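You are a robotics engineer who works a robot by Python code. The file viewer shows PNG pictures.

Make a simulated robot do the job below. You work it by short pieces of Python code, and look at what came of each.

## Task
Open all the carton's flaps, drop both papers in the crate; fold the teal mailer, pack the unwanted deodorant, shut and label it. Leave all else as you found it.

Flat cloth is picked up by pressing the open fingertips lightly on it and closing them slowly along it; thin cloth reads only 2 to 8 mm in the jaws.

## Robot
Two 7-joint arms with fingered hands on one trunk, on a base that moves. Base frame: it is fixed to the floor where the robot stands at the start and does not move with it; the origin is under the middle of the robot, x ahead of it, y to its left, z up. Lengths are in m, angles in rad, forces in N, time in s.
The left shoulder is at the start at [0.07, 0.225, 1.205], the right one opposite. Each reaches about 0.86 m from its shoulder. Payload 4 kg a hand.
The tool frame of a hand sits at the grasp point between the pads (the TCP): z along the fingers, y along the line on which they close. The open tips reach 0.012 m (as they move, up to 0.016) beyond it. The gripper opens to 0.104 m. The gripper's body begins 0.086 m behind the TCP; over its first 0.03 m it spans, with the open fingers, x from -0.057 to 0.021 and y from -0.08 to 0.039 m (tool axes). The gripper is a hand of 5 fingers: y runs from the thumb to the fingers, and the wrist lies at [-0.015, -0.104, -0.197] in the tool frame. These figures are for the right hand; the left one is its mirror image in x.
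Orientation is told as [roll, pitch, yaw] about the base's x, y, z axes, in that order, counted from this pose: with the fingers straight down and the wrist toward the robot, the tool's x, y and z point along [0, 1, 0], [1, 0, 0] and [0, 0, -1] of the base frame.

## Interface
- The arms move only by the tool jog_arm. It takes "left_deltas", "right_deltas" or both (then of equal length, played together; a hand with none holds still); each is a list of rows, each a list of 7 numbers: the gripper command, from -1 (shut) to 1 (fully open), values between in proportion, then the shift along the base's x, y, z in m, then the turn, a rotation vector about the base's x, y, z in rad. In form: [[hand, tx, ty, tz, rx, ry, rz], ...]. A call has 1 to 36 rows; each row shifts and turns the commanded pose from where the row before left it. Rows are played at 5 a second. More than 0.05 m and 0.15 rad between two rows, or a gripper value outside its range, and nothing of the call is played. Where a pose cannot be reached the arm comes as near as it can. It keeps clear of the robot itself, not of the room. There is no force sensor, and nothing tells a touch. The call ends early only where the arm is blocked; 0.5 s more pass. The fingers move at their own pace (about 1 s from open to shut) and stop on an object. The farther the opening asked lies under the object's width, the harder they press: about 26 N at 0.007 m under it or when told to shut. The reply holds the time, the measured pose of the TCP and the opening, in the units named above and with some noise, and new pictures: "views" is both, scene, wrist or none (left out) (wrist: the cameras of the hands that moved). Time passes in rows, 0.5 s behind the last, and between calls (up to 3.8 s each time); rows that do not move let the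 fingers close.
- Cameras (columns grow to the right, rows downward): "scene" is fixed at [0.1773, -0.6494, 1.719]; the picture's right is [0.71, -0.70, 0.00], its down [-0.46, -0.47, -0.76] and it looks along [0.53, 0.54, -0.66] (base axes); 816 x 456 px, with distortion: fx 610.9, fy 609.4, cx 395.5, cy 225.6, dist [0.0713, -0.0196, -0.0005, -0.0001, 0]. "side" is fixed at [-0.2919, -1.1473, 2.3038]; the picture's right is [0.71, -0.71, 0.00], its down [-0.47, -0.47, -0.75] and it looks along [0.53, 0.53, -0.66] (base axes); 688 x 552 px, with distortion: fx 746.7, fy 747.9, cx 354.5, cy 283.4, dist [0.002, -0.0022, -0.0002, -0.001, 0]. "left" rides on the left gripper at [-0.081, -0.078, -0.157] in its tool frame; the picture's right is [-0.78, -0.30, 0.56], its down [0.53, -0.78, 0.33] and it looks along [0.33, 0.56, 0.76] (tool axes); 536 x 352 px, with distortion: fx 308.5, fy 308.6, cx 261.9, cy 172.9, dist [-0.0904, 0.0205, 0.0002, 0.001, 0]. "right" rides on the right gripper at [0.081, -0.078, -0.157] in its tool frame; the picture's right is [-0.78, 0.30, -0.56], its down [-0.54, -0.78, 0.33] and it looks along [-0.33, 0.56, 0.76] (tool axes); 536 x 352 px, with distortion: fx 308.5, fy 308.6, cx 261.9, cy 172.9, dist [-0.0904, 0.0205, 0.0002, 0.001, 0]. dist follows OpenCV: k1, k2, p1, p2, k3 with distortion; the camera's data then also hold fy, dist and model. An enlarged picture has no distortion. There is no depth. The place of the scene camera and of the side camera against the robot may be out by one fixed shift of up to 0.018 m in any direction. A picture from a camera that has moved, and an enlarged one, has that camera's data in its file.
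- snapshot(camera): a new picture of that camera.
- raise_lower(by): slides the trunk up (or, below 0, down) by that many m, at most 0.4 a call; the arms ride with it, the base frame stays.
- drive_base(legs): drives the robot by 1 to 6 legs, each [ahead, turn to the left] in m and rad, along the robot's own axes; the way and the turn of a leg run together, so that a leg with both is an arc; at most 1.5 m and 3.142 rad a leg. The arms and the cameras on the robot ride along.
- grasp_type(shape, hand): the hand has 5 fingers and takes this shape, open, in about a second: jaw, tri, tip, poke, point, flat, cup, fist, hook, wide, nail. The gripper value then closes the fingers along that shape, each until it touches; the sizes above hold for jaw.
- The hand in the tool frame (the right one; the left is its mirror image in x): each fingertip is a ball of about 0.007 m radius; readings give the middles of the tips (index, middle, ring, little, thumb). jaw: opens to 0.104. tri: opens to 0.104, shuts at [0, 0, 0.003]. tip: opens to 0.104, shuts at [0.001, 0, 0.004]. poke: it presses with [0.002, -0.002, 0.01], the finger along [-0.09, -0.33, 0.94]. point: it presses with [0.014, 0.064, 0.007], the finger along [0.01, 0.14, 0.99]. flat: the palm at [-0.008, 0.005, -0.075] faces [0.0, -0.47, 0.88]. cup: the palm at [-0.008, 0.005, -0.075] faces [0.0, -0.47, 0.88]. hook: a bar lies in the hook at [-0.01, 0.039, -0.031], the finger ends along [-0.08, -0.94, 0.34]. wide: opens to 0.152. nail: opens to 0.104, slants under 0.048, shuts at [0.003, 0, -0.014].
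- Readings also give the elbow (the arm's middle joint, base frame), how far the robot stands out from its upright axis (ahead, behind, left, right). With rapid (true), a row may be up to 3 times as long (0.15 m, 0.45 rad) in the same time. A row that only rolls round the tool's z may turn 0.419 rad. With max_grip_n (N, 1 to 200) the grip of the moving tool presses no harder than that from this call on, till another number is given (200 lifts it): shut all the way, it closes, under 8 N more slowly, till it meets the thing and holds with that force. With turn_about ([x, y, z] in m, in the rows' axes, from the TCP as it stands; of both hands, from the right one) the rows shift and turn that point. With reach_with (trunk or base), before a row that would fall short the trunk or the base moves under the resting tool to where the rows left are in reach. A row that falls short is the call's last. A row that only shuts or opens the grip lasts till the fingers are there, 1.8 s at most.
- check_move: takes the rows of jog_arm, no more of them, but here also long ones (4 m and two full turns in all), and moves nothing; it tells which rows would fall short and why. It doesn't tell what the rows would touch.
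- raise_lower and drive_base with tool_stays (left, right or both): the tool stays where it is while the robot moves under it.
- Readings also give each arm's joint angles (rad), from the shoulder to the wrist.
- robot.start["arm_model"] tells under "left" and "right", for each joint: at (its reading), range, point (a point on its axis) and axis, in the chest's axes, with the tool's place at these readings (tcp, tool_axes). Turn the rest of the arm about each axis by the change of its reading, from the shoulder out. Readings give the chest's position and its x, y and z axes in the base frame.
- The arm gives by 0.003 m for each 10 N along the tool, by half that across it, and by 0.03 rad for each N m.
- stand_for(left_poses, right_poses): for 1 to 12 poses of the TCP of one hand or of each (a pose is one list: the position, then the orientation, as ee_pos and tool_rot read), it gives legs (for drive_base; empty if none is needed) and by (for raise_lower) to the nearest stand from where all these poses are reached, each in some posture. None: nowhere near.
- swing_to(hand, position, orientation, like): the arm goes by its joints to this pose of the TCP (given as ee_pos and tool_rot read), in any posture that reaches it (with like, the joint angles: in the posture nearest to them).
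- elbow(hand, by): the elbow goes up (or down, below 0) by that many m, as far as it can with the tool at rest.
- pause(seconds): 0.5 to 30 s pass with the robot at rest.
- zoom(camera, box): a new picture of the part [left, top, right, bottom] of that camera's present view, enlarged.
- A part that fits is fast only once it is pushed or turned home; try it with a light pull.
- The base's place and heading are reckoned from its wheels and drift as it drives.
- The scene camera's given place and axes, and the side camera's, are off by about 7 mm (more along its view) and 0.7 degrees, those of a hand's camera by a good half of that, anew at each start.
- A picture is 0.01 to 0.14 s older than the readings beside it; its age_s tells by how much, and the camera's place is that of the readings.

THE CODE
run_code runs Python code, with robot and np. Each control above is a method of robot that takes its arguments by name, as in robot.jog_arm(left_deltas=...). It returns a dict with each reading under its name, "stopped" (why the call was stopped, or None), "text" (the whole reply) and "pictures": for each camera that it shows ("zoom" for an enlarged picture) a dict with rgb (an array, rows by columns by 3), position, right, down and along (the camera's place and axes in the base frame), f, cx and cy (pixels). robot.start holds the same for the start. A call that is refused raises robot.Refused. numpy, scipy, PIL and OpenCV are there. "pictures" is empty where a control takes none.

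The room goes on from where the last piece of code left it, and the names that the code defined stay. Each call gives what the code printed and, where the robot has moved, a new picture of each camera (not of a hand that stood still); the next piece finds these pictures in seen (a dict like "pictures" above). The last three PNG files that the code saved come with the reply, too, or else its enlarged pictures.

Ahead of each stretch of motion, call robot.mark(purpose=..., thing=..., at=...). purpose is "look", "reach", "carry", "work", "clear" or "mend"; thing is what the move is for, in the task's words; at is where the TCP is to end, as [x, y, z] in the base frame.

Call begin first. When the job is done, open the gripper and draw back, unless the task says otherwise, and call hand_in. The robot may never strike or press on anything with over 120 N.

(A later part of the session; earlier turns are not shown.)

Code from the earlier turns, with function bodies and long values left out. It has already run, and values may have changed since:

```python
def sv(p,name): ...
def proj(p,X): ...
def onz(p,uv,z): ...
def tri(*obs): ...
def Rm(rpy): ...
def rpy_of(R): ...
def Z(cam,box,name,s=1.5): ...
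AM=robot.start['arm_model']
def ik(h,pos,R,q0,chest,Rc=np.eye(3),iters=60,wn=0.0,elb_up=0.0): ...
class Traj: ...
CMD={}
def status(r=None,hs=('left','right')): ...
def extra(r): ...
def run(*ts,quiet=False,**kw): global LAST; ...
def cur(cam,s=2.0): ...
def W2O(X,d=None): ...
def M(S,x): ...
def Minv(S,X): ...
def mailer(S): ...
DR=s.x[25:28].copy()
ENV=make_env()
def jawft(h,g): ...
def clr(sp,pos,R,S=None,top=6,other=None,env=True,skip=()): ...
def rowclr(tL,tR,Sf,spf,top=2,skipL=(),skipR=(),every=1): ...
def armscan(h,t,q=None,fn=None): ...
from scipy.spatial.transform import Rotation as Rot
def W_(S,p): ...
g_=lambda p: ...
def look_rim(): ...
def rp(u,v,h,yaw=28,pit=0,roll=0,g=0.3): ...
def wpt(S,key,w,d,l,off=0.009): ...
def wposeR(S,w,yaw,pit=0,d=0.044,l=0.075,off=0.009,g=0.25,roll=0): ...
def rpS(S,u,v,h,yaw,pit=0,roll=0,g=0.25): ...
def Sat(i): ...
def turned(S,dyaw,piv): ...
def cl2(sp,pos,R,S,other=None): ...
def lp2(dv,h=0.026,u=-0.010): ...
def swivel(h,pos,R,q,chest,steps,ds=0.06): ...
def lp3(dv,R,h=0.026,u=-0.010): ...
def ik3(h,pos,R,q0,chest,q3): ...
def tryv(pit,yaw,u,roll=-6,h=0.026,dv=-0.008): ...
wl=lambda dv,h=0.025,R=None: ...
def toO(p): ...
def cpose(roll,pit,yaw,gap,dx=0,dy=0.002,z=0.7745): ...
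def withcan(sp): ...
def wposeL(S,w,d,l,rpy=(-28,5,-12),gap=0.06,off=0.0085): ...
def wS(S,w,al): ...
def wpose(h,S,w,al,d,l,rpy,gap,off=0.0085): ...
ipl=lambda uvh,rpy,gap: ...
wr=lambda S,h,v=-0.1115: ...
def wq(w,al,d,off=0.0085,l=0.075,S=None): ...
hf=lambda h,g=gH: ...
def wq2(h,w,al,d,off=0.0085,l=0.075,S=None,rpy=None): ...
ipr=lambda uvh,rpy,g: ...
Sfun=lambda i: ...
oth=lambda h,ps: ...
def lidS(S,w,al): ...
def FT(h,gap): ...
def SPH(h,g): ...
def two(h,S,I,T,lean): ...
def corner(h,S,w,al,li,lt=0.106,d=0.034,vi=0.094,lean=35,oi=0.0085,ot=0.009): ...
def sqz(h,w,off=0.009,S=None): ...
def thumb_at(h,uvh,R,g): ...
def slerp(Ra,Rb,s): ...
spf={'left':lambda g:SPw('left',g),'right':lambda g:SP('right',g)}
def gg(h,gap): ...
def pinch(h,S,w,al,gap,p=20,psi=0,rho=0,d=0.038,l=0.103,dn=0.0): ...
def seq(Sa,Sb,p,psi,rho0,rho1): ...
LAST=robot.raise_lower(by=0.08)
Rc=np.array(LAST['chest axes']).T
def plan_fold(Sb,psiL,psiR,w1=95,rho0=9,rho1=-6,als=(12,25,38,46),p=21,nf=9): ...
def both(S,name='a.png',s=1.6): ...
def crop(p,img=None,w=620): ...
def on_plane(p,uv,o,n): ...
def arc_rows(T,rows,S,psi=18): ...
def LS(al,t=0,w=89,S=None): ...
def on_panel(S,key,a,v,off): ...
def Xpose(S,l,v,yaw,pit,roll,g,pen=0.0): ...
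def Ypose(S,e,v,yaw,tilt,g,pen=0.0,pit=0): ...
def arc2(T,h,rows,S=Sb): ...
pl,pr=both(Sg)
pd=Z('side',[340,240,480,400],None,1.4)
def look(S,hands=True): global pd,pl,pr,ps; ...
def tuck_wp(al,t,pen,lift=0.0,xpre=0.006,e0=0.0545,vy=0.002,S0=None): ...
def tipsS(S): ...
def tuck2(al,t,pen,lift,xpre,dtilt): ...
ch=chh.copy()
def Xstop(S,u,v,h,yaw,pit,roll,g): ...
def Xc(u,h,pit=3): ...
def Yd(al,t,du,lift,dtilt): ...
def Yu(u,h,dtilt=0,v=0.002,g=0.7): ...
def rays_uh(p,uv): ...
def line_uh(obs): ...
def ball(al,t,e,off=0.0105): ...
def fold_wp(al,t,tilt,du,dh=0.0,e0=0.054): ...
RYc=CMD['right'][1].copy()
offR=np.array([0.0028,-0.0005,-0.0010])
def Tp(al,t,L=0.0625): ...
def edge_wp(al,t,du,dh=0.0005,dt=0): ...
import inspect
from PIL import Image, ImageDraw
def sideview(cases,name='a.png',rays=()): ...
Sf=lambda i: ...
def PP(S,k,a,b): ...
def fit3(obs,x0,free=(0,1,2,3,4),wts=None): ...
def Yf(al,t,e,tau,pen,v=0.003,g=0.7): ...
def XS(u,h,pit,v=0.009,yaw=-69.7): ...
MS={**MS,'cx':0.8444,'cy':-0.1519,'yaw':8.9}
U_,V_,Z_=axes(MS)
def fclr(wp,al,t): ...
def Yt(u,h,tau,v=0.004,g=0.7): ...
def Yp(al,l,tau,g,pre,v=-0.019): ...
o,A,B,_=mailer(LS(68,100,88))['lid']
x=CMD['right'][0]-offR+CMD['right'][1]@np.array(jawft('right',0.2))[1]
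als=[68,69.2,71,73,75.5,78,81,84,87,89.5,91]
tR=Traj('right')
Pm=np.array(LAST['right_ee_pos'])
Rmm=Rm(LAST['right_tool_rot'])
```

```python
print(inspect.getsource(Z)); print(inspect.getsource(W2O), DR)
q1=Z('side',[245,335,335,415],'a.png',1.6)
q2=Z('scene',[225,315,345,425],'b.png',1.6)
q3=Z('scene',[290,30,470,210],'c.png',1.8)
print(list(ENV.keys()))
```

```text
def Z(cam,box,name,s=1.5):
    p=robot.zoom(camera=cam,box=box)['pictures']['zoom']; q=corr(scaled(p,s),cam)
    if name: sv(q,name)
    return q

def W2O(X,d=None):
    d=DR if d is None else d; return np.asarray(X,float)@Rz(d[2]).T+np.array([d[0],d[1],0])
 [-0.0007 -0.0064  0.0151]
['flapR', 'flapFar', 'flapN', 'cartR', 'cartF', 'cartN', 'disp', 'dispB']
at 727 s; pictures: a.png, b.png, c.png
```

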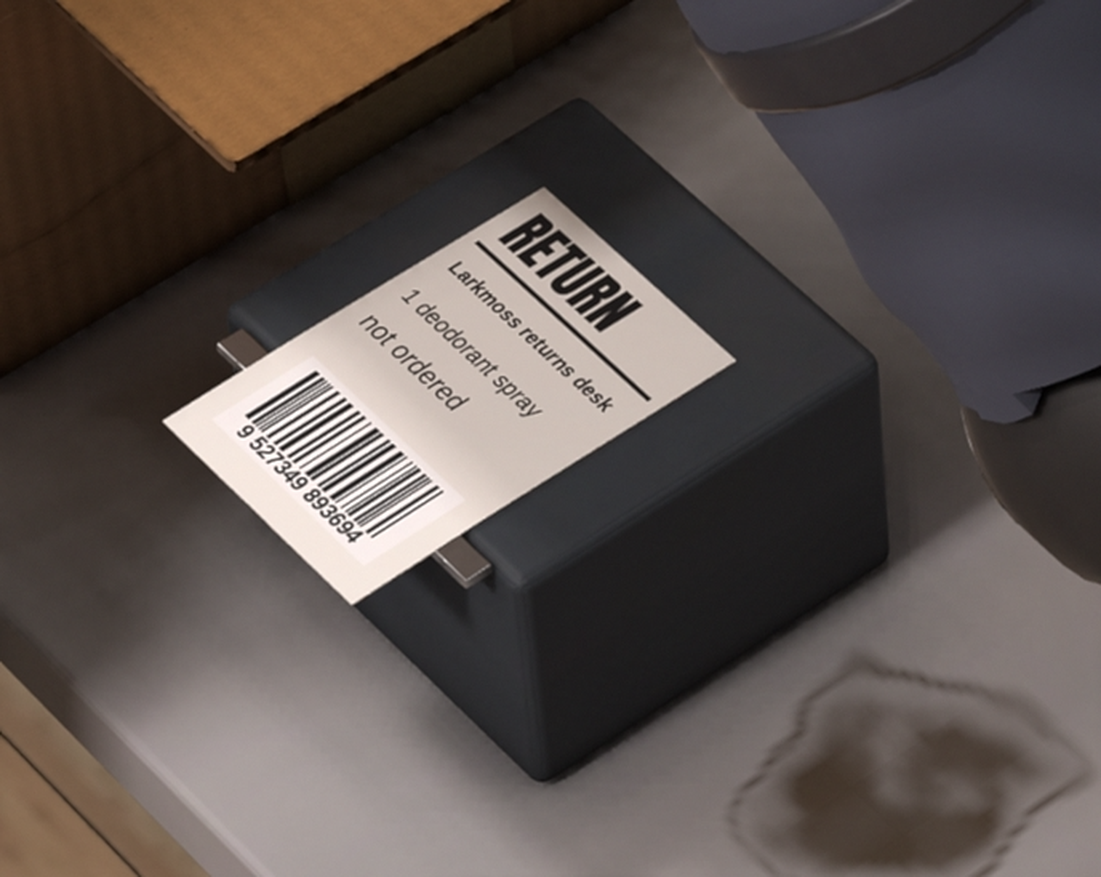

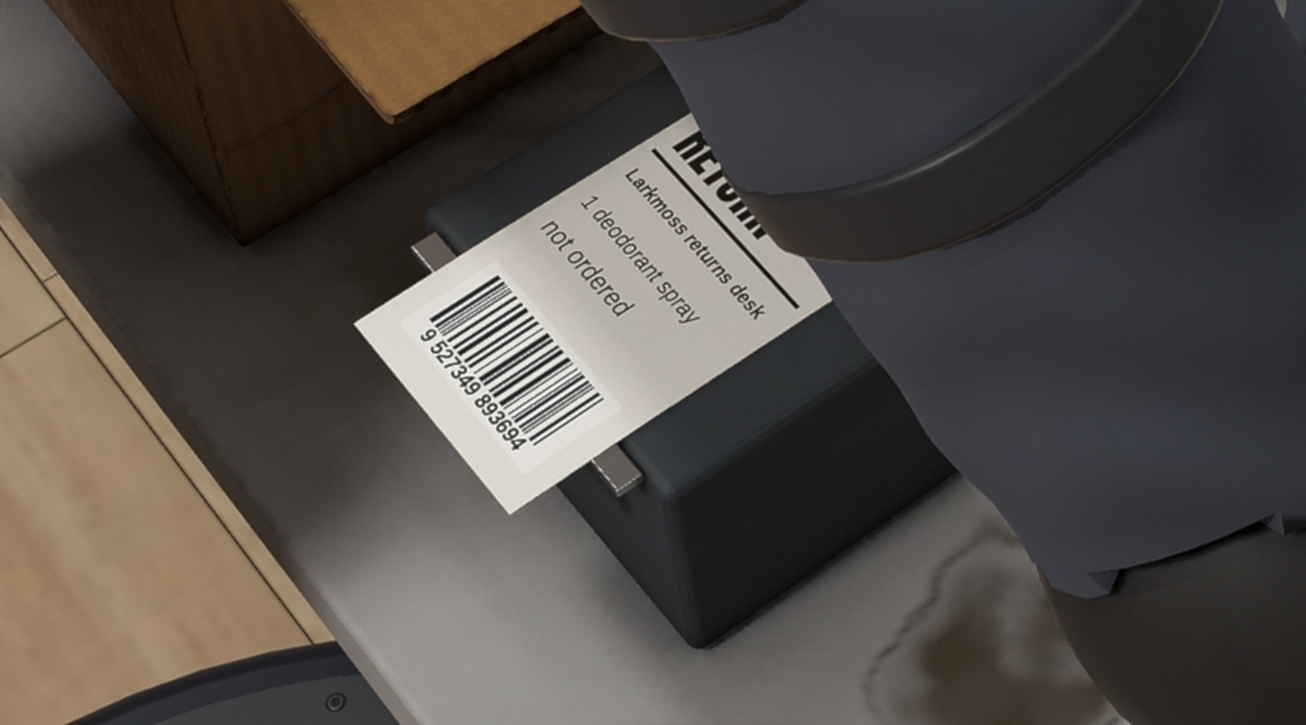

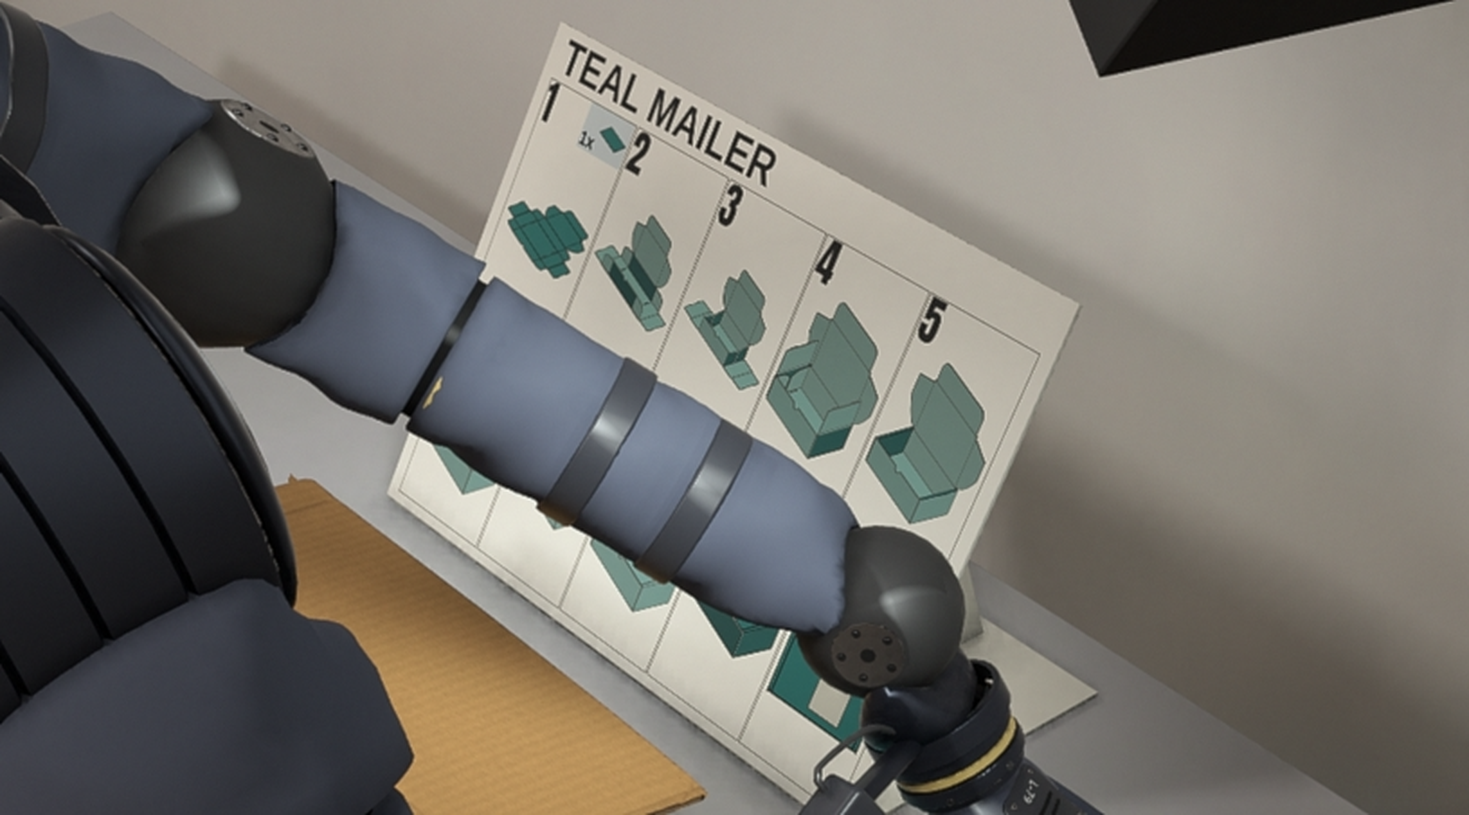

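```python
for nm,a,b in (('labFL',(162,421),(354,324)),('labFR',(352,605),(510,515)),('barR front top',(469,583),(618,491)),('barL front top',(217,345),(411,247)),('disp FR bottom',(540,782),(700,649)),('disp FR top',(520,587),(668,492)),('flap corner',(233,165),(394,121))):
    X,e=tri((q1,a),(q2,b)); print(nm,np.round(X,4),e)
for pic,uv,uvt in ((q1,(540,782),(520,587)),(q2,(700,649),(668,492)),(q1,(889,561),(876,358))):
    Xb=onz(pic,uv,0.75); zs=np.linspace(0.8,0.85,51); d=[np.linalg.norm(onz(pic,uvt,z)[:2]-Xb[:2]) for z in zs]; print('bottom',np.round(Xb,4),'top z',zs[np.argmin(d)],round(min(d),4))
for z in (0.82,0.825,0.83):
    print(z,[np.round(onz(q1,uv,z)[:2],4).tolist() for uv in ((162,421),(352,605),(737,360),(543,187))],[np.round(onz(q2,uv,z)[:2],4).tolist() for uv in ((354,324),(510,515))])
print({k:(np.round(v[0],3).tolist(),np.round(v[1],2).tolist(),np.round(v[2],2).tolist(),v[3]) for k,v in ENV.items()})
```

```text
labFL [ 0.4248 -0.0119  0.8258] [0.0, 0.0]
labFR [ 0.4216 -0.0879  0.8261] [0.0001, 0.0001]
barR front top [ 0.4458 -0.1006  0.8252] [0.0005, 0.0005]
barL front top [ 0.4496 -0.001   0.8252] [0.0002, 0.0002]
disp FR bottom [ 0.4551 -0.1087  0.7511] [0.0003, 0.0003]
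disp FR top [ 0.4567 -0.1056  0.8189] [0.0004, 0.0004]
flap corner [ 0.4369 -0.0391  0.9258] [0.0004, 0.0004]
bottom [ 0.4555 -0.1077  0.75  ] top z 0.8210000000000001 0.0004
bottom [ 0.4555 -0.1084  0.75  ] top z 0.8240000000000001 0.0006
bottom [ 0.5617 -0.114   0.75  ] top z 0.8240000000000001 0.0003
0.82 [[0.4276, -0.0074], [0.4245, -0.0837], [0.5394, -0.0881], [0.5422, -0.0118]] [[0.4264, -0.0077], [0.4232, -0.0839]]
0.825 [[0.4252, -0.0112], [0.4221, -0.0873], [0.5367, -0.0917], [0.5395, -0.0157]] [[0.4251, -0.0112], [0.4218, -0.0871]]
0.83 [[0.4228, -0.0151], [0.4197, -0.0909], [0.5339, -0.0953], [0.5367, -0.0195]] [[0.4237, -0.0148], [0.4204, -0.0902]]
{'flapR': ([0.567, 0.083, 0.923], [-0.04, -0.96, -0.28], [-1.0, 0.04, 0.0], [(0, -0.122), (0.128, -0.122), (0.128, 0.122), (0, 0.122)]), 'flapFar': ([0.7, 0.241, 0.926], [0.98, -0.04, -0.19], [-0.04, -1.0, 0.0], [(0, -0.162), (0.128, -0.162), (0.128, 0.162), (0, 0.162)]), 'flapN': ([0.447, 0.251, 0.926], [-0.95, 0.04, -0.31], [0.04, 1.0, 0.0], [(0, -0.162), (0.128, -0.162), (0.128, 0.162), (0, 0.162)]), 'cartR': ([0.567, 0.081, 0.925], [1.0, -0.04, 0.0], [0.0, 0.0, 1.0], [(-0.127, -0.175), (0.127, -0.175), (0.127, 0), (-0.127, 0)]), 'cartF': ([0.7, 0.241, 0.925], [0.04, 1.0, 0.0], [0.0, 0.0, 1.0], [(-0.165, -0.175), (0.165, -0.175), (0.165, 0), (-0.165, 0)]), 'cartN': ([0.447, 0.251, 0.925], [0.04, 1.0, 0.0], [0.0, 0.0, 1.0], [(-0.165, -0.175), (0.165, -0.175), (0.165, 0), (-0.165, 0)]), 'disp': ([0.5, -0.052, 0.825], [1.0, -0.04, 0.0], [0.04, 1.0, 0.0], [(-0.078, -0.06), (0.066, -0.06), (0.066, 0.06), (-0.078, 0.06)]), 'dispB': ([0.565, -0.055, 0.825], [0.04, 1.0, 0.0], [0.0, 0.0, 1.0], [(-0.06, -0.075), (0.06, -0.075), (0.06, 0), (-0.06, 0)])}
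at 727 s; pictures: none, as the robot has not moved
```

```python
am=robot.start['arm_model']['right']; print([np.round(j['range'],2).tolist() for j in am['joints']] if 'joints' in am else am.keys())
print(ch,Rc)
print('table front edge',[np.round(onz(q2,uv,0.75),3).tolist() for uv in ((20,200),(415,722))])
print(LAST['text'][:1800])
```

```text
dict_keys(['at', 'range', 'point', 'axis', 'slides', 'tcp', 'tool_axes'])
[0.346  0.0564 1.3708] [[ 0.9965  0.0842  0.0004]
 [-0.0842  0.9965 -0.0002]
 [-0.0004  0.0001  1.    ]]
table front edge [[0.399, 0.146, 0.75], [0.389, -0.075, 0.75]]
time_s: 726.9
left_ee_pos: [0.8875, -0.0577, 0.8065]
left_tool_rot: [0.005, 0.134, -1.075]
left_finger_gap: 0.144
left_shape: wide
left_fingertips: [[-0.0063, 0.0781, -0.0109], [0.011, 0.0798, -0.0106], [0.0277, 0.0795, -0.0133], [0.045, 0.0752, -0.0357], [-0.0007, -0.0802, -0.0108]]
left_joint angles: [0.944, -0.031, -1.691, 0.703, 1.297, -0.543, -0.192]
left_elbow: [0.6933, 0.223, 1.1794]
right_ee_pos: [0.7996, -0.1588, 0.8278]
right_tool_rot: [-0.004, -0.04, -0.022]
right_finger_gap: 0.0735
right_shape: jaw
right_fingertips: [[0.0059, 0.0414, 0.0042], [-0.0099, 0.0459, 0.0028], [-0.0271, 0.0437, 0.0017], [-0.043, 0.0405, -0.0124], [-0.0008, -0.0458, 0.0028]]
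right_joint angles: [0.201, 0.606, -0.862, 1.686, -0.009, -0.901, 0.96]
right_elbow: [0.4488, -0.355, 1.099]
right joints allow a turn about the tool's z of: [1.92, -0.873]
trunk travel left (down, up): [-0.867, 0.073]
robot x, y, heading: [0.3462, 0.0576, -0.084]
stands out: [0.64, 0.27, 0.308, 0.481]
chest position: [0.3443, 0.0579, 1.373]
chest axes: [[0.9964, -0.0843, 0.0007], [0.0843, 0.9964, -0.0001], [-0.0007, 0.0001, 1.0]]
at 727 s; pictures: none, as the robot has not moved
```

```python
print(np.round(AM['right']['range'],2).tolist())
def Rpin(phi,yaw,flip=False):
    # tool z forward (yaw), pitched down phi; fingers on top (flip: thumb on top)
    a,b=np.radians(phi),np.radians(yaw); z=np.array([np.cos(a)*np.cos(b),np.cos(a)*np.sin(b),-np.sin(a)]); x=np.array([-np.sin(b),np.cos(b),0.]); 
    if flip: x=-x
    return np.column_stack([x,np.cross(z,x),z])
hd=np.array([np.cos(-0.084),np.sin(-0.084),0])
lo,hi=np.array(AM['right']['range']).T
def best(h,p,R,c,seeds):
    lo,hi=np.array(AM[h]['range']).T; out=[]
    for q0 in seeds:
        q,e,er,el=ik(h,p,R,q0,c,Rc)
        if e<0.001 and er<0.01: out.append((round(float(np.minimum(q-lo,hi-q).min()),2),np.round(q,2).tolist(),np.round(el,2).tolist()))
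    return max(out) if out else None
qR=np.array(LAST['right_joint angles']); rng=np.random.default_rng(0)
seeds=[qR]+[qR+rng.normal(0,0.35,7) for _ in range(6)]
for flip,phi in ((False,22),(True,28)):
  for back,dz in ((0,0),(0,-0.08),(0.1,-0.1),(0.2,-0.15)):
    c=ch-hd*back+[0,0,dz]
    for yw in (7,35):
        print('place',flip,back,dz,yw,best('right',np.array([0.795,-0.16,0.84]),Rpin(phi,yw,flip),c,seeds))
for flip,phi in ((False,12),(True,15)):
  for back,dz in ((0.2,0),(0.3,-0.08),(0.4,-0.1),(0.5,-0.2)):
    c=ch-hd*back+[0,0,dz]
    for yw in (-2,26):
        print('pick',flip,back,dz,yw,best('right',np.array([0.43,-0.05,0.826]),Rpin(phi,yw,flip),c,seeds))
```

```text
[[-1.15, 2.97], [-0.4, 2.57], [-2.57, 2.57], [0.03, 2.51], [-2.86, 2.86], [-2.01, 2.01], [-3.0, 3.0]]
place False 0 0 7 (0.37, [-0.16, -0.03, 0.11, 0.98, -0.37, 1.05, 0.26], [0.37, -0.16, 1.04])
place False 0 0 35 (0.7, [0.05, 0.3, -0.29, 0.74, -0.31, 1.26, 0.5], [0.42, -0.27, 1.05])
place False 0 -0.08 7 (0.51, [0.34, 0.72, -1.54, 1.44, -1.68, -1.35, 2.5], [0.47, -0.38, 1.05])
place False 0 -0.08 35 (0.83, [-0.14, 0.43, -0.27, 1.27, -0.26, 0.96, 0.6], [0.36, -0.3, 0.99])
place False 0.1 -0.1 7 (0.42, [0.44, 0.64, -1.37, 1.3, -1.69, -1.12, 2.58], [0.4, -0.36, 1.02])
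place False 0.1 -0.1 35 (0.83, [0.17, 0.43, -0.42, 1.05, -0.19, 0.92, 0.64], [0.35, -0.3, 0.97])
place False 0.2 -0.15 7 (0.36, [0.58, 0.56, -1.23, 1.17, -1.71, -0.89, 2.64], [0.35, -0.33, 0.98])
place False 0.2 -0.15 35 (0.78, [0.49, 0.42, -0.61, 0.82, -0.08, 0.89, 0.7], [0.35, -0.29, 0.96])
place True 0 0 7 (0.44, [1.07, 0.67, -2.12, 1.75, 0.29, -0.83, -1.5], [0.61, -0.38, 1.23])
place True 0 0 35 (0.52, [-0.12, 0.12, -0.04, 1.7, 0.38, -1.23, 2.46], [0.37, -0.21, 1.04])
place True 0 -0.08 7 (0.52, [1.15, 0.8, -2.01, 2.0, 0.42, -0.97, -1.65], [0.59, -0.42, 1.18])
place True 0 -0.08 35 (0.49, [-0.1, 0.1, -0.0, 1.94, 0.36, -1.49, 2.51], [0.38, -0.2, 0.96])
place True 0.1 -0.1 7 (0.51, [1.34, 0.68, -2.05, 1.73, 0.73, -0.81, -1.84], [0.54, -0.38, 1.2])
place True 0.1 -0.1 35 (0.46, [0.21, 0.12, -0.06, 1.66, 0.39, -1.5, 2.54], [0.38, -0.21, 0.95])
place True 0.2 -0.15 7 (0.6, [1.42, 0.57, -1.97, 1.42, 1.12, -0.78, -2.22], [0.47, -0.34, 1.17])
place True 0.2 -0.15 35 (0.48, [0.55, 0.1, -0.07, 1.33, 0.39, -1.52, 2.52], [0.38, -0.2, 0.95])
pick False 0.2 0 -2 (0.29, [-0.33, -0.11, -0.17, 0.71, 0.0, 1.61, -0.18], [0.11, -0.11, 1.05])
pick False 0.2 0 26 (0.46, [-0.27, 0.14, -0.38, 0.77, -0.12, 1.54, 0.08], [0.12, -0.19, 1.05])
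pick False 0.3 -0.08 -2 (0.48, [0.02, 0.38, -1.25, 1.23, -2.02, -1.52, 2.38], [0.1, -0.25, 0.98])
pick False 0.3 -0.08 26 (0.46, [-0.32, 0.05, -0.09, 1.23, -0.41, 1.18, 0.38], [0.01, -0.16, 0.97])
pick False 0.4 -0.1 -2 (0.58, [0.19, 0.34, -1.19, 1.16, -1.94, -1.37, 2.42], [0.06, -0.24, 0.96])
pick False 0.4 -0.1 26 (0.46, [-0.09, 0.06, -0.1, 1.13, -0.42, 1.07, 0.45], [-0.01, -0.16, 0.94])
pick False 0.5 -0.2 -2 (0.75, [0.38, 0.42, -1.14, 1.37, -1.74, -1.14, 2.25], [0.01, -0.26, 0.89])
pick False 0.5 -0.2 26 (0.52, [0.09, 0.12, -0.18, 1.3, -0.41, 0.75, 0.6], [-0.06, -0.17, 0.85])
pick True 0.2 0 -2 (0.47, [0.57, 0.46, -2.09, 1.84, -0.33, -1.46, -1.09], [0.34, -0.3, 1.11])
pick True 0.2 0 26 (0.42, [-0.71, 0.03, -0.2, 1.91, 0.24, -0.6, 2.58], [-0.0, -0.15, 1.11])
pick True 0.3 -0.08 -2 (0.5, [0.88, 0.52, -2.04, 2.02, -0.04, -1.43, -1.2], [0.31, -0.31, 1.09])
pick True 0.3 -0.08 26 (0.31, [-0.47, 0.0, -0.19, 2.07, 0.19, -0.99, 2.69], [-0.03, -0.14, 0.99])
pick True 0.4 -0.1 -2 (0.59, [1.06, 0.51, -1.98, 1.87, 0.17, -1.23, -1.3], [0.24, -0.31, 1.12])
pick True 0.4 -0.1 26 (0.33, [-0.16, -0.05, -0.13, 1.9, 0.21, -1.15, 2.68], [-0.03, -0.12, 0.94])
pick True 0.5 -0.2 -2 (0.71, [1.3, 0.52, -1.85, 1.8, 0.52, -1.16, -1.55], [0.17, -0.3, 1.09])
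pick True 0.5 -0.2 26 (0.26, [0.22, -0.14, -0.05, 1.82, 0.17, -1.45, 2.68], [-0.01, -0.09, 0.86])
at 727 s; pictures: none, as the robot has not moved
```

```python
LB=dict(c=np.array([0.4805,-0.0519,0.826]),yaw=-2.3,L=0.1145,W=0.076)
def lab_ax(y): a=np.radians(y); return np.array([np.cos(a),np.sin(a),0]),np.array([-np.sin(a),np.cos(a),0])
la,lb=lab_ax(LB['yaw'])
PY=37; PHI=20
Rp=Rpin(PHI,PY); fw=np.array([np.cos(np.radians(PY)),np.sin(np.radians(PY)),0])
Pg=LB['c']+la*(-LB['L']/2+0.010)+lb*(-0.010)
print('grasp',np.round(Pg,4),np.degrees(rpy_of(Rp)))
# dispenser as panels
dc=np.array([0.5095,-0.0545,0.825])
ENV2={k:v for k,v in ENV.items() if not k.startswith('disp')}
def rectp(a0,a1,b0,b1): return [(a0,b0),(a1,b0),(a1,b1),(a0,b1)]
Zw=np.array([0,0,1.])
ENV2.update({'disp':(dc-Zw*0.0015,la,lb,rectp(-0.0545,0.0545,-0.058,0.058)),'dispF':(dc-la*0.0525,lb,Zw,rectp(-0.058,0.058,-0.075,0)),'dispB':(dc+la*0.0525,lb,Zw,rectp(-0.058,0.058,-0.075,0)),'dispR':(dc-lb*0.056,la,Zw,rectp(-0.054,0.054,-0.075,0)),'bar':(dc-la*0.057-Zw*0.002,la,lb,rectp(-0.005,0.005,-0.05,0.05)),
 'flapR2':(np.array([0.562,0.083,0.925]),np.array([-0.04,-1,0.]),np.array([-1,0.04,0.]),rectp(0,0.128,-0.122,0.122))})
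ENV.clear(); ENV.update(ENV2)
S90=LS(90,90,88)
DZ=0.055
tR=Traj('right'); p0,Rr0,g0=CMD['right']
Ppre=Pg-fw*0.04+Zw*0.004
tR.via([(p0+[-0.01,-0.003,0.035],slerp(Rr0,Rp,0.05),0.3),(np.array([0.66,-0.19,0.895]),slerp(Rr0,Rp,0.45),-0.2),(np.array([0.50,-0.185,0.895]),slerp(Rr0,Rp,0.85),-0.3),(np.array([0.42,-0.14,0.89]),Rp,-0.3),(Ppre+Zw*DZ,Rp,-0.3)],v=0.036,w=0.11,smooth=0.03)
tL=Traj('left'); tL.via([XS(0.087,0.065,8),XS(0.083,0.095,4,v=0.015),XS(0.07,0.108,2,v=0.018)],n=6,v=0.01,smooth=0.01)
print(len(tR)); rowclr(tL,tR,S90,spf,top=2,every=2)
sc,q=armscan('right',tR); print(sc,np.round(q,2))
qq=qR.copy()
for p,R in list(zip(tR.p,tR.R)):
    qq,e,er,el=ik('right',p,R,qq,ch,Rc); print(np.round(qq,2),np.round(el,2))
print(robot.check_move(right_deltas=tR.rows())['text'][:600])
c2=ch-Zw*DZ
print('grasp',best('right',Pg,Rp,c2,[q]),clr(spf['right'](-0.3),Pg,Rp,None,top=5),'||',clr(spf['right'](-1),Pg,Rp,None,top=5))
Rpl=Rpin(PHI,PY+2.3+7); Ppl=M(MS,[-0.047,-0.012,0.086])
print('place',best('right',Ppl,Rpl,c2,[q]),clr(spf['right'](-1),Ppl,Rpl,S90,top=5))
```

```text
grasp [ 0.4329 -0.06    0.826 ] [ -0. -70.  37.]
17
0  L -3.1 B idx2- | -3.1 lid idx2- || R -6.8 lid mid3- | -6.3 lid idx3-
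2  L 6.4 B idx3- | 6.4 lid idx3- || R 30.9 lid midN- | 32.7 lid idxN-
4  L 21.8 B idx3- | 21.8 lid idx3- || R 
6  L 33.8 lid idx3- | 33.9 B idx3+ || R 
8  L 33.8 lid idx3- | 33.9 B idx3+ || R 
10  L 33.8 lid idx3- | 33.9 B idx3+ || R 
12  L 33.8 lid idx3- | 33.9 B idx3+ || R 
14  L 33.8 lid idx3- | 33.9 B idx3+ || R 
16  L 33.8 lid idx3- | 33.9 B idx3+ || R 
[163, 156, 152, 161, 178, 201, 230, 243, 245, 253, 266, 282, 302, 329, 359, 387, 389, 389] [-0.88 -0.01  0.24  1.24 -0.76  1.75  0.4 ]
[ 0.21  0.6  -0.87  1.67  0.01 -0.91  0.95] [ 0.45 -0.35  1.1 ]
[ 0.19  0.64 -0.86  1.75  0.   -0.91  0.96] [ 0.44 -0.36  1.1 ]
[ 0.11  0.72 -0.83  1.86 -0.07 -0.85  1.01] [ 0.42 -0.38  1.12]
[-0.02  0.79 -0.78  1.93 -0.21 -0.72  1.1 ] [ 0.39 -0.4   1.13]
[-0.18  0.83 -0.69  1.97 -0.4  -0.57  1.21] [ 0.35 -0.41  1.14]
[-0.38  0.82 -0.54  1.99 -0.64 -0.41  1.34] [ 0.31 -0.4   1.15]
[-0.6   0.7  -0.31  1.99 -0.92 -0.17  1.47] [ 0.25 -0.37  1.15]
[-0.75  0.39  0.01  1.96 -1.11  0.25  1.43] [ 0.19 -0.28  1.13]
[-0.81  0.2   0.17  1.9  -1.02  0.56  1.22] [ 0.17 -0.22  1.13]
[-0.84  0.12  0.26  1.82 -0.91  0.79  1.05] [ 0.16 -0.2   1.14]
[-0.85  0.09  0.31  1.72 -0.82  1.    0.93] [ 0.16 -0.19  1.14]
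[-0.86  0.09  0.33  1.62 -0.75  1.2   0.83] [ 0.16 -0.19  1.14]
[-0.85  0.09  0.34  1.5  -0.7   1.38  0.74] [ 0.16 -0.19  1.14]
[-0.86  0.09  0.33  1.41 -0.69  1.52  0.66] [ 0.16 -0.19  1.14]
[-0.85  0.08  0.31  1.32 -0.69  1.65  0.57] [ 0.16 -0.19  1.14]
[-0.85  0.06  0.28  1.25 -0.71  1.74  0.49] [ 0.16 -0.18  1.14]
[-0.87  0.01  0.25  1.24 -0.74  1.75  0.43] [ 0.16 -0.16  1.14]
[-0.88 -0.01  0.24  1.24 -0.76  1.75  0.4 ] [ 0.16 -0.16  1.15]
every row is in reach
right fingertips at the last pose, as now bent (base frame): [[0.41, -0.068, 0.924], [0.42, -0.08, 0.928], [0.428, -0.095, 0.927], [0.426, -0.117, 0.929], [0.39, -0.092, 0.842]]
grasp (0.31, [-0.84, -0.05, 0.21, 1.28, -0.8, 1.67, 0.42], [0.16, -0.14, 1.08]) 16.4 dispF mid3- | 17.3 bar mid3+ | 17.4 disp mid3+ | 17.6 dispF ring3+ | 18.9 bar idx3+ || 0.6 bar mid3+ | 1.7 dispF ring3- | 2.4 disp ring3+ | 2.5 bar ring3+ | 4.1 dispF midN-
place (0.59, [0.06, 0.22, 0.1, 0.88, -0.83, 1.42, 0.88], [0.43, -0.25, 1.0]) -1.6 lid th2- | -0.9 tuck th2+ | -0.5 F th2+ | -0.1 lid thN- | 0.9 lid th3-
at 727 s; pictures: scene, side
```

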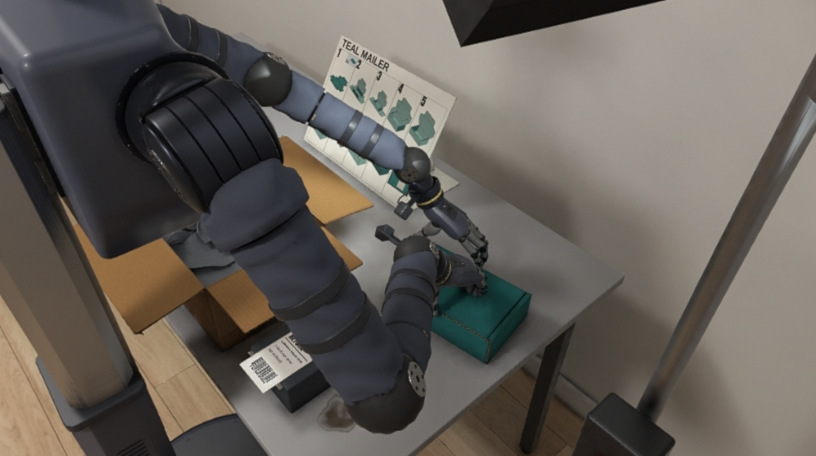

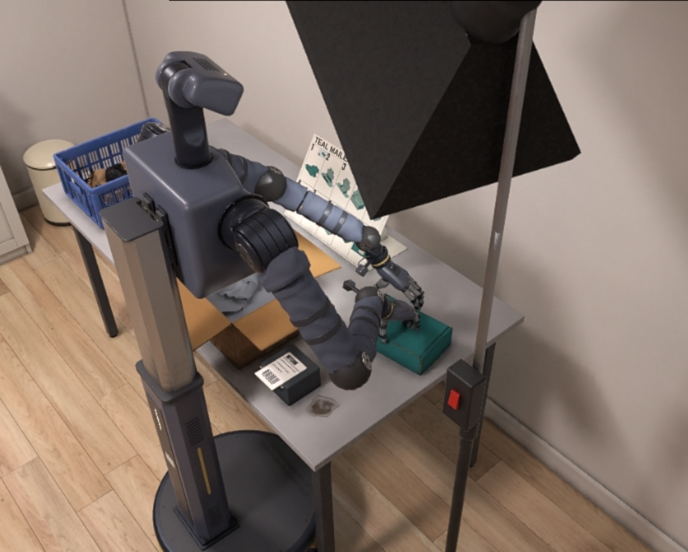

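```python
for i in range(1,len(tR.g)): tR.g[i]=0.45 if i<3 else -0.3
robot.mark(purpose='reach',thing='label on the dispenser',at=[float(x) for x in Ppre])
run(tL,tR,views='none')
LAST=robot.raise_lower(by=-DZ,tool_stays='left'); CMD['right'][0]=CMD['right'][0]-Zw*DZ; ch=np.array(LAST['chest position']); extra(LAST); status()
q1=Z('side',[235,325,345,425],'a.png',1.6)
q2=Z('scene',[190,300,350,440],'b.png',1.6)
pr=cur('right',2.0); sv(pr,'c.png')
```

```text
TEXT: ["left joints allow a turn about the tool's z of: [0.0, -1.571]", "right joints allow a turn about the tool's z of: [5.934, -2.269]"]
t 730.9 stopped None chest [0.3467, 0.0572, 1.3718] base [0.3462, 0.0576, -0.084]
  left wide pos [0.878, -0.052, 0.8535] rpy [  0.5   1.7 -61. ] gap 0.144 err mm [ 0.7 -1.1 -0.1] deg [-0.1 -0.6 -0.2]
    q [0.997, 0.166, -1.7, 1.096, 1.021, -0.525, 0.161] elbow [0.7134, 0.2865, 1.1886]
  right jaw pos [0.3989, -0.084, 0.8859] rpy [ -0.2 -70.1  37. ] gap 0.0356 err mm [-2.   0.1  0.9] deg [-0.  -0.1 -0.2]
    q [-0.899, 0.213, -0.089, 1.232, -0.461, 1.618, 0.204] elbow [0.1523, -0.22, 1.1553]
t 732.4 stopped None chest [0.3456, 0.0584, 1.318] base [0.3462, 0.0576, -0.084]
  left wide pos [0.8776, -0.051, 0.8535] rpy [  0.4   1.7 -60.9] gap 0.144 err mm [ 0.3 -0.1 -0.1] deg [-0.1 -0.5 -0.1]
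    q [1.089, 0.232, -1.688, 1.276, 0.997, -0.63, 0.267] elbow [0.7277, 0.3089, 1.164]
  right jaw pos [0.4001, -0.0856, 0.8314] rpy [  0.  -70.2  37. ] gap 0.0356 err mm [-0.8 -1.5  1.4] deg [ 0.1 -0.1 -0. ]
    q [-0.899, 0.216, -0.089, 1.234, -0.459, 1.616, 0.206] elbow [0.1529, -0.2231, 1.1014]
at 732 s; pictures: scene, right, left, side, a.png, b.png, c.png
```

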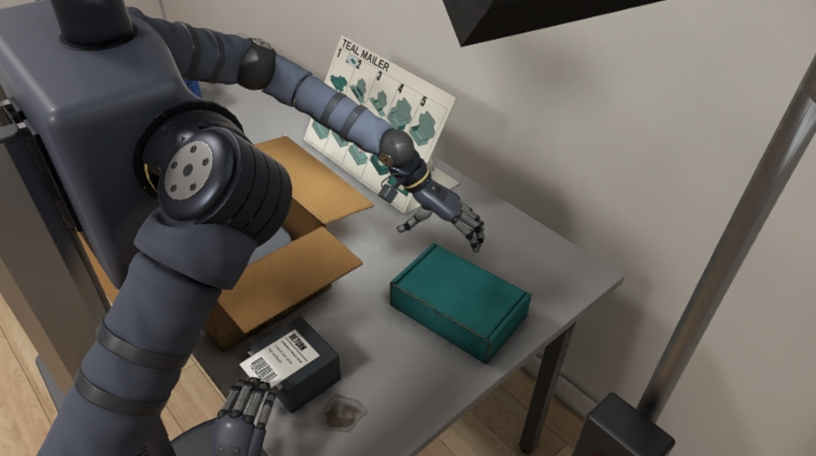

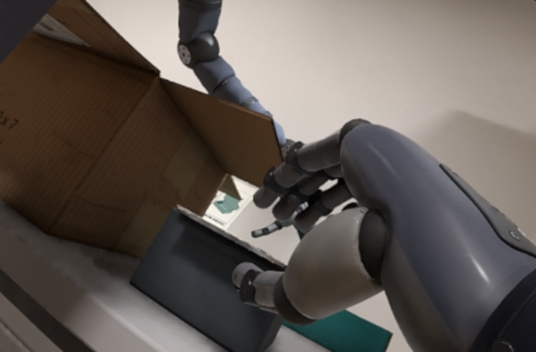

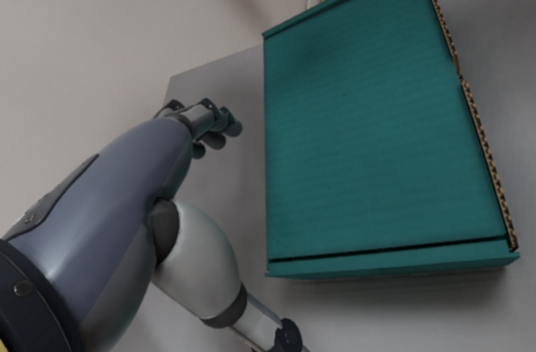

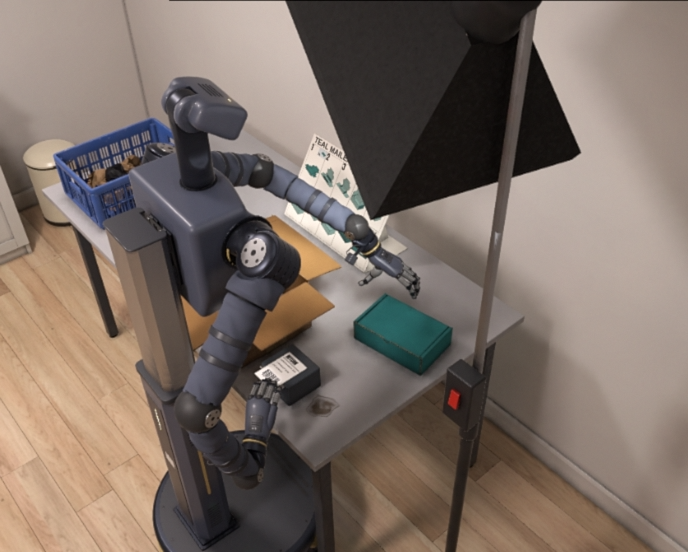

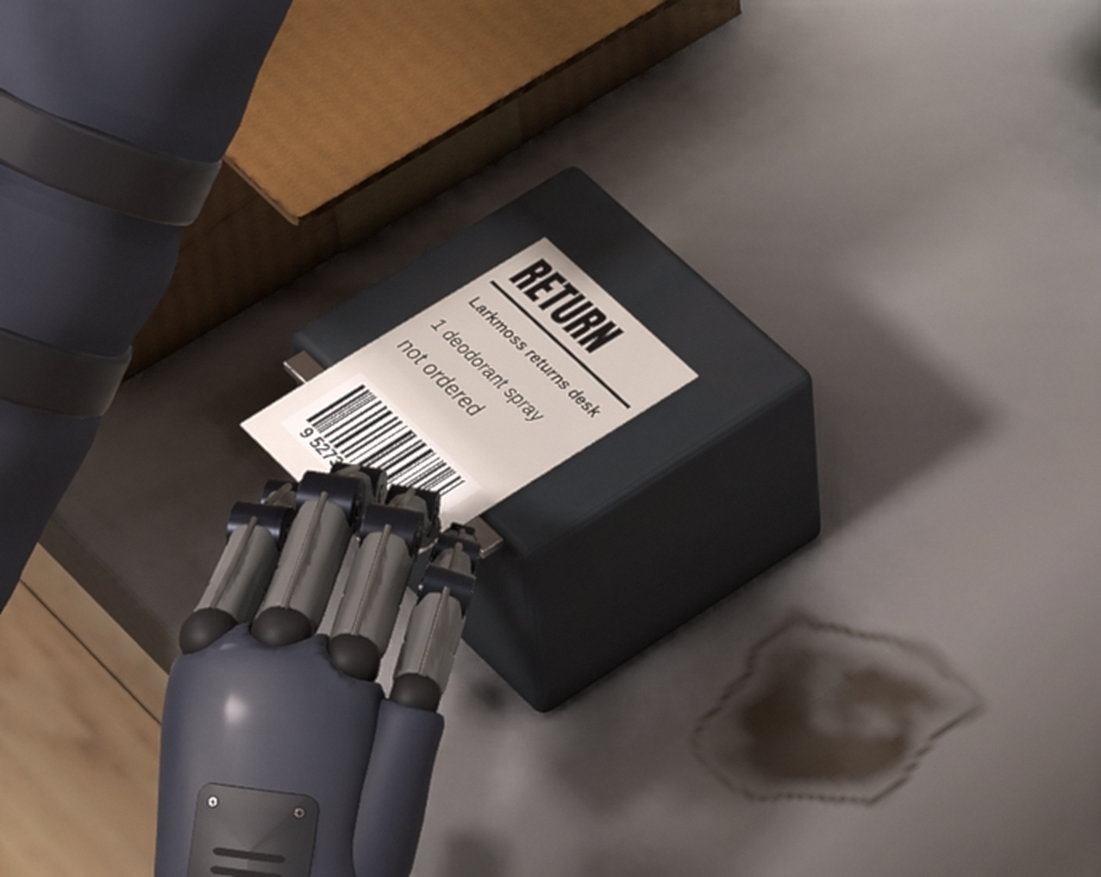

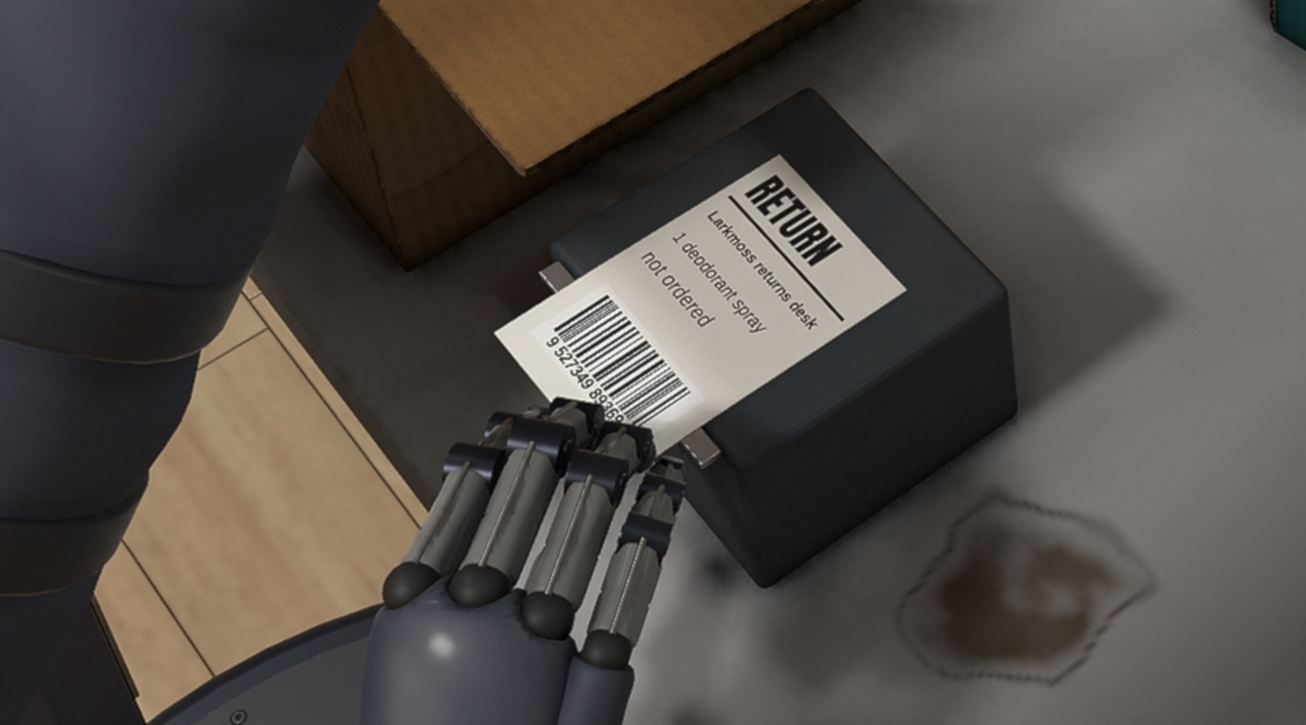

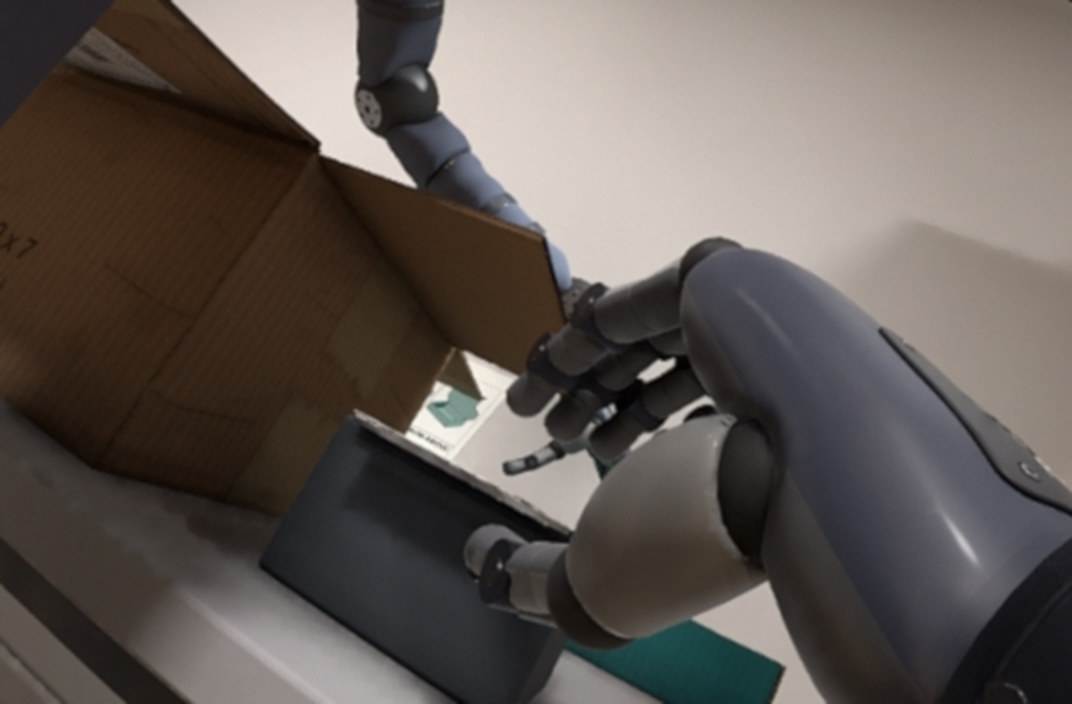

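```python
p3=Z('right',[160,180,310,290],'c.png',2.2)
Pm=np.array(LAST['right_ee_pos']); Rmm=Rm(LAST['right_tool_rot']); ftw=Pm+np.array(LAST['right_fingertips'])@Rmm.T
cor=[LB['c']+la*a*LB['L']/2+lb*b*LB['W']/2 for a,b in((-1,1),(-1,-1),(1,-1),(1,1))]
def mark_pts(pic,pts,name,loop=None):
    im=Image.fromarray(pic['rgb'].copy()); d=ImageDraw.Draw(im)
    for X in pts:
        u,v=np.array(proj(pic,X)).ravel()[:2]; d.ellipse([u-3,v-3,u+3,v+3],outline=(255,0,0),width=2)
    if loop is not None:
        uv=[tuple(np.array(proj(pic,X)).ravel()[:2]) for X in loop]; d.line(uv+uv[:1],fill=(0,255,0))
    im.save(name)
mark_pts(p3,list(ftw)+cor,'c.png',None); mark_pts(q1,list(ftw),'a.png',cor); mark_pts(q2,list(ftw),'b.png',cor)
print(np.round(p3['position'],4))
print(tri((pr,(262,565)),(q2,(0,0)))[0] if False else np.round(onz(pr,(262,566),0.75),4))
```

```text
[ 0.2115 -0.1248  0.814 ]
[0.4594 0.0043 0.75  ]
at 732 s; pictures: c.png, a.png, b.png
```

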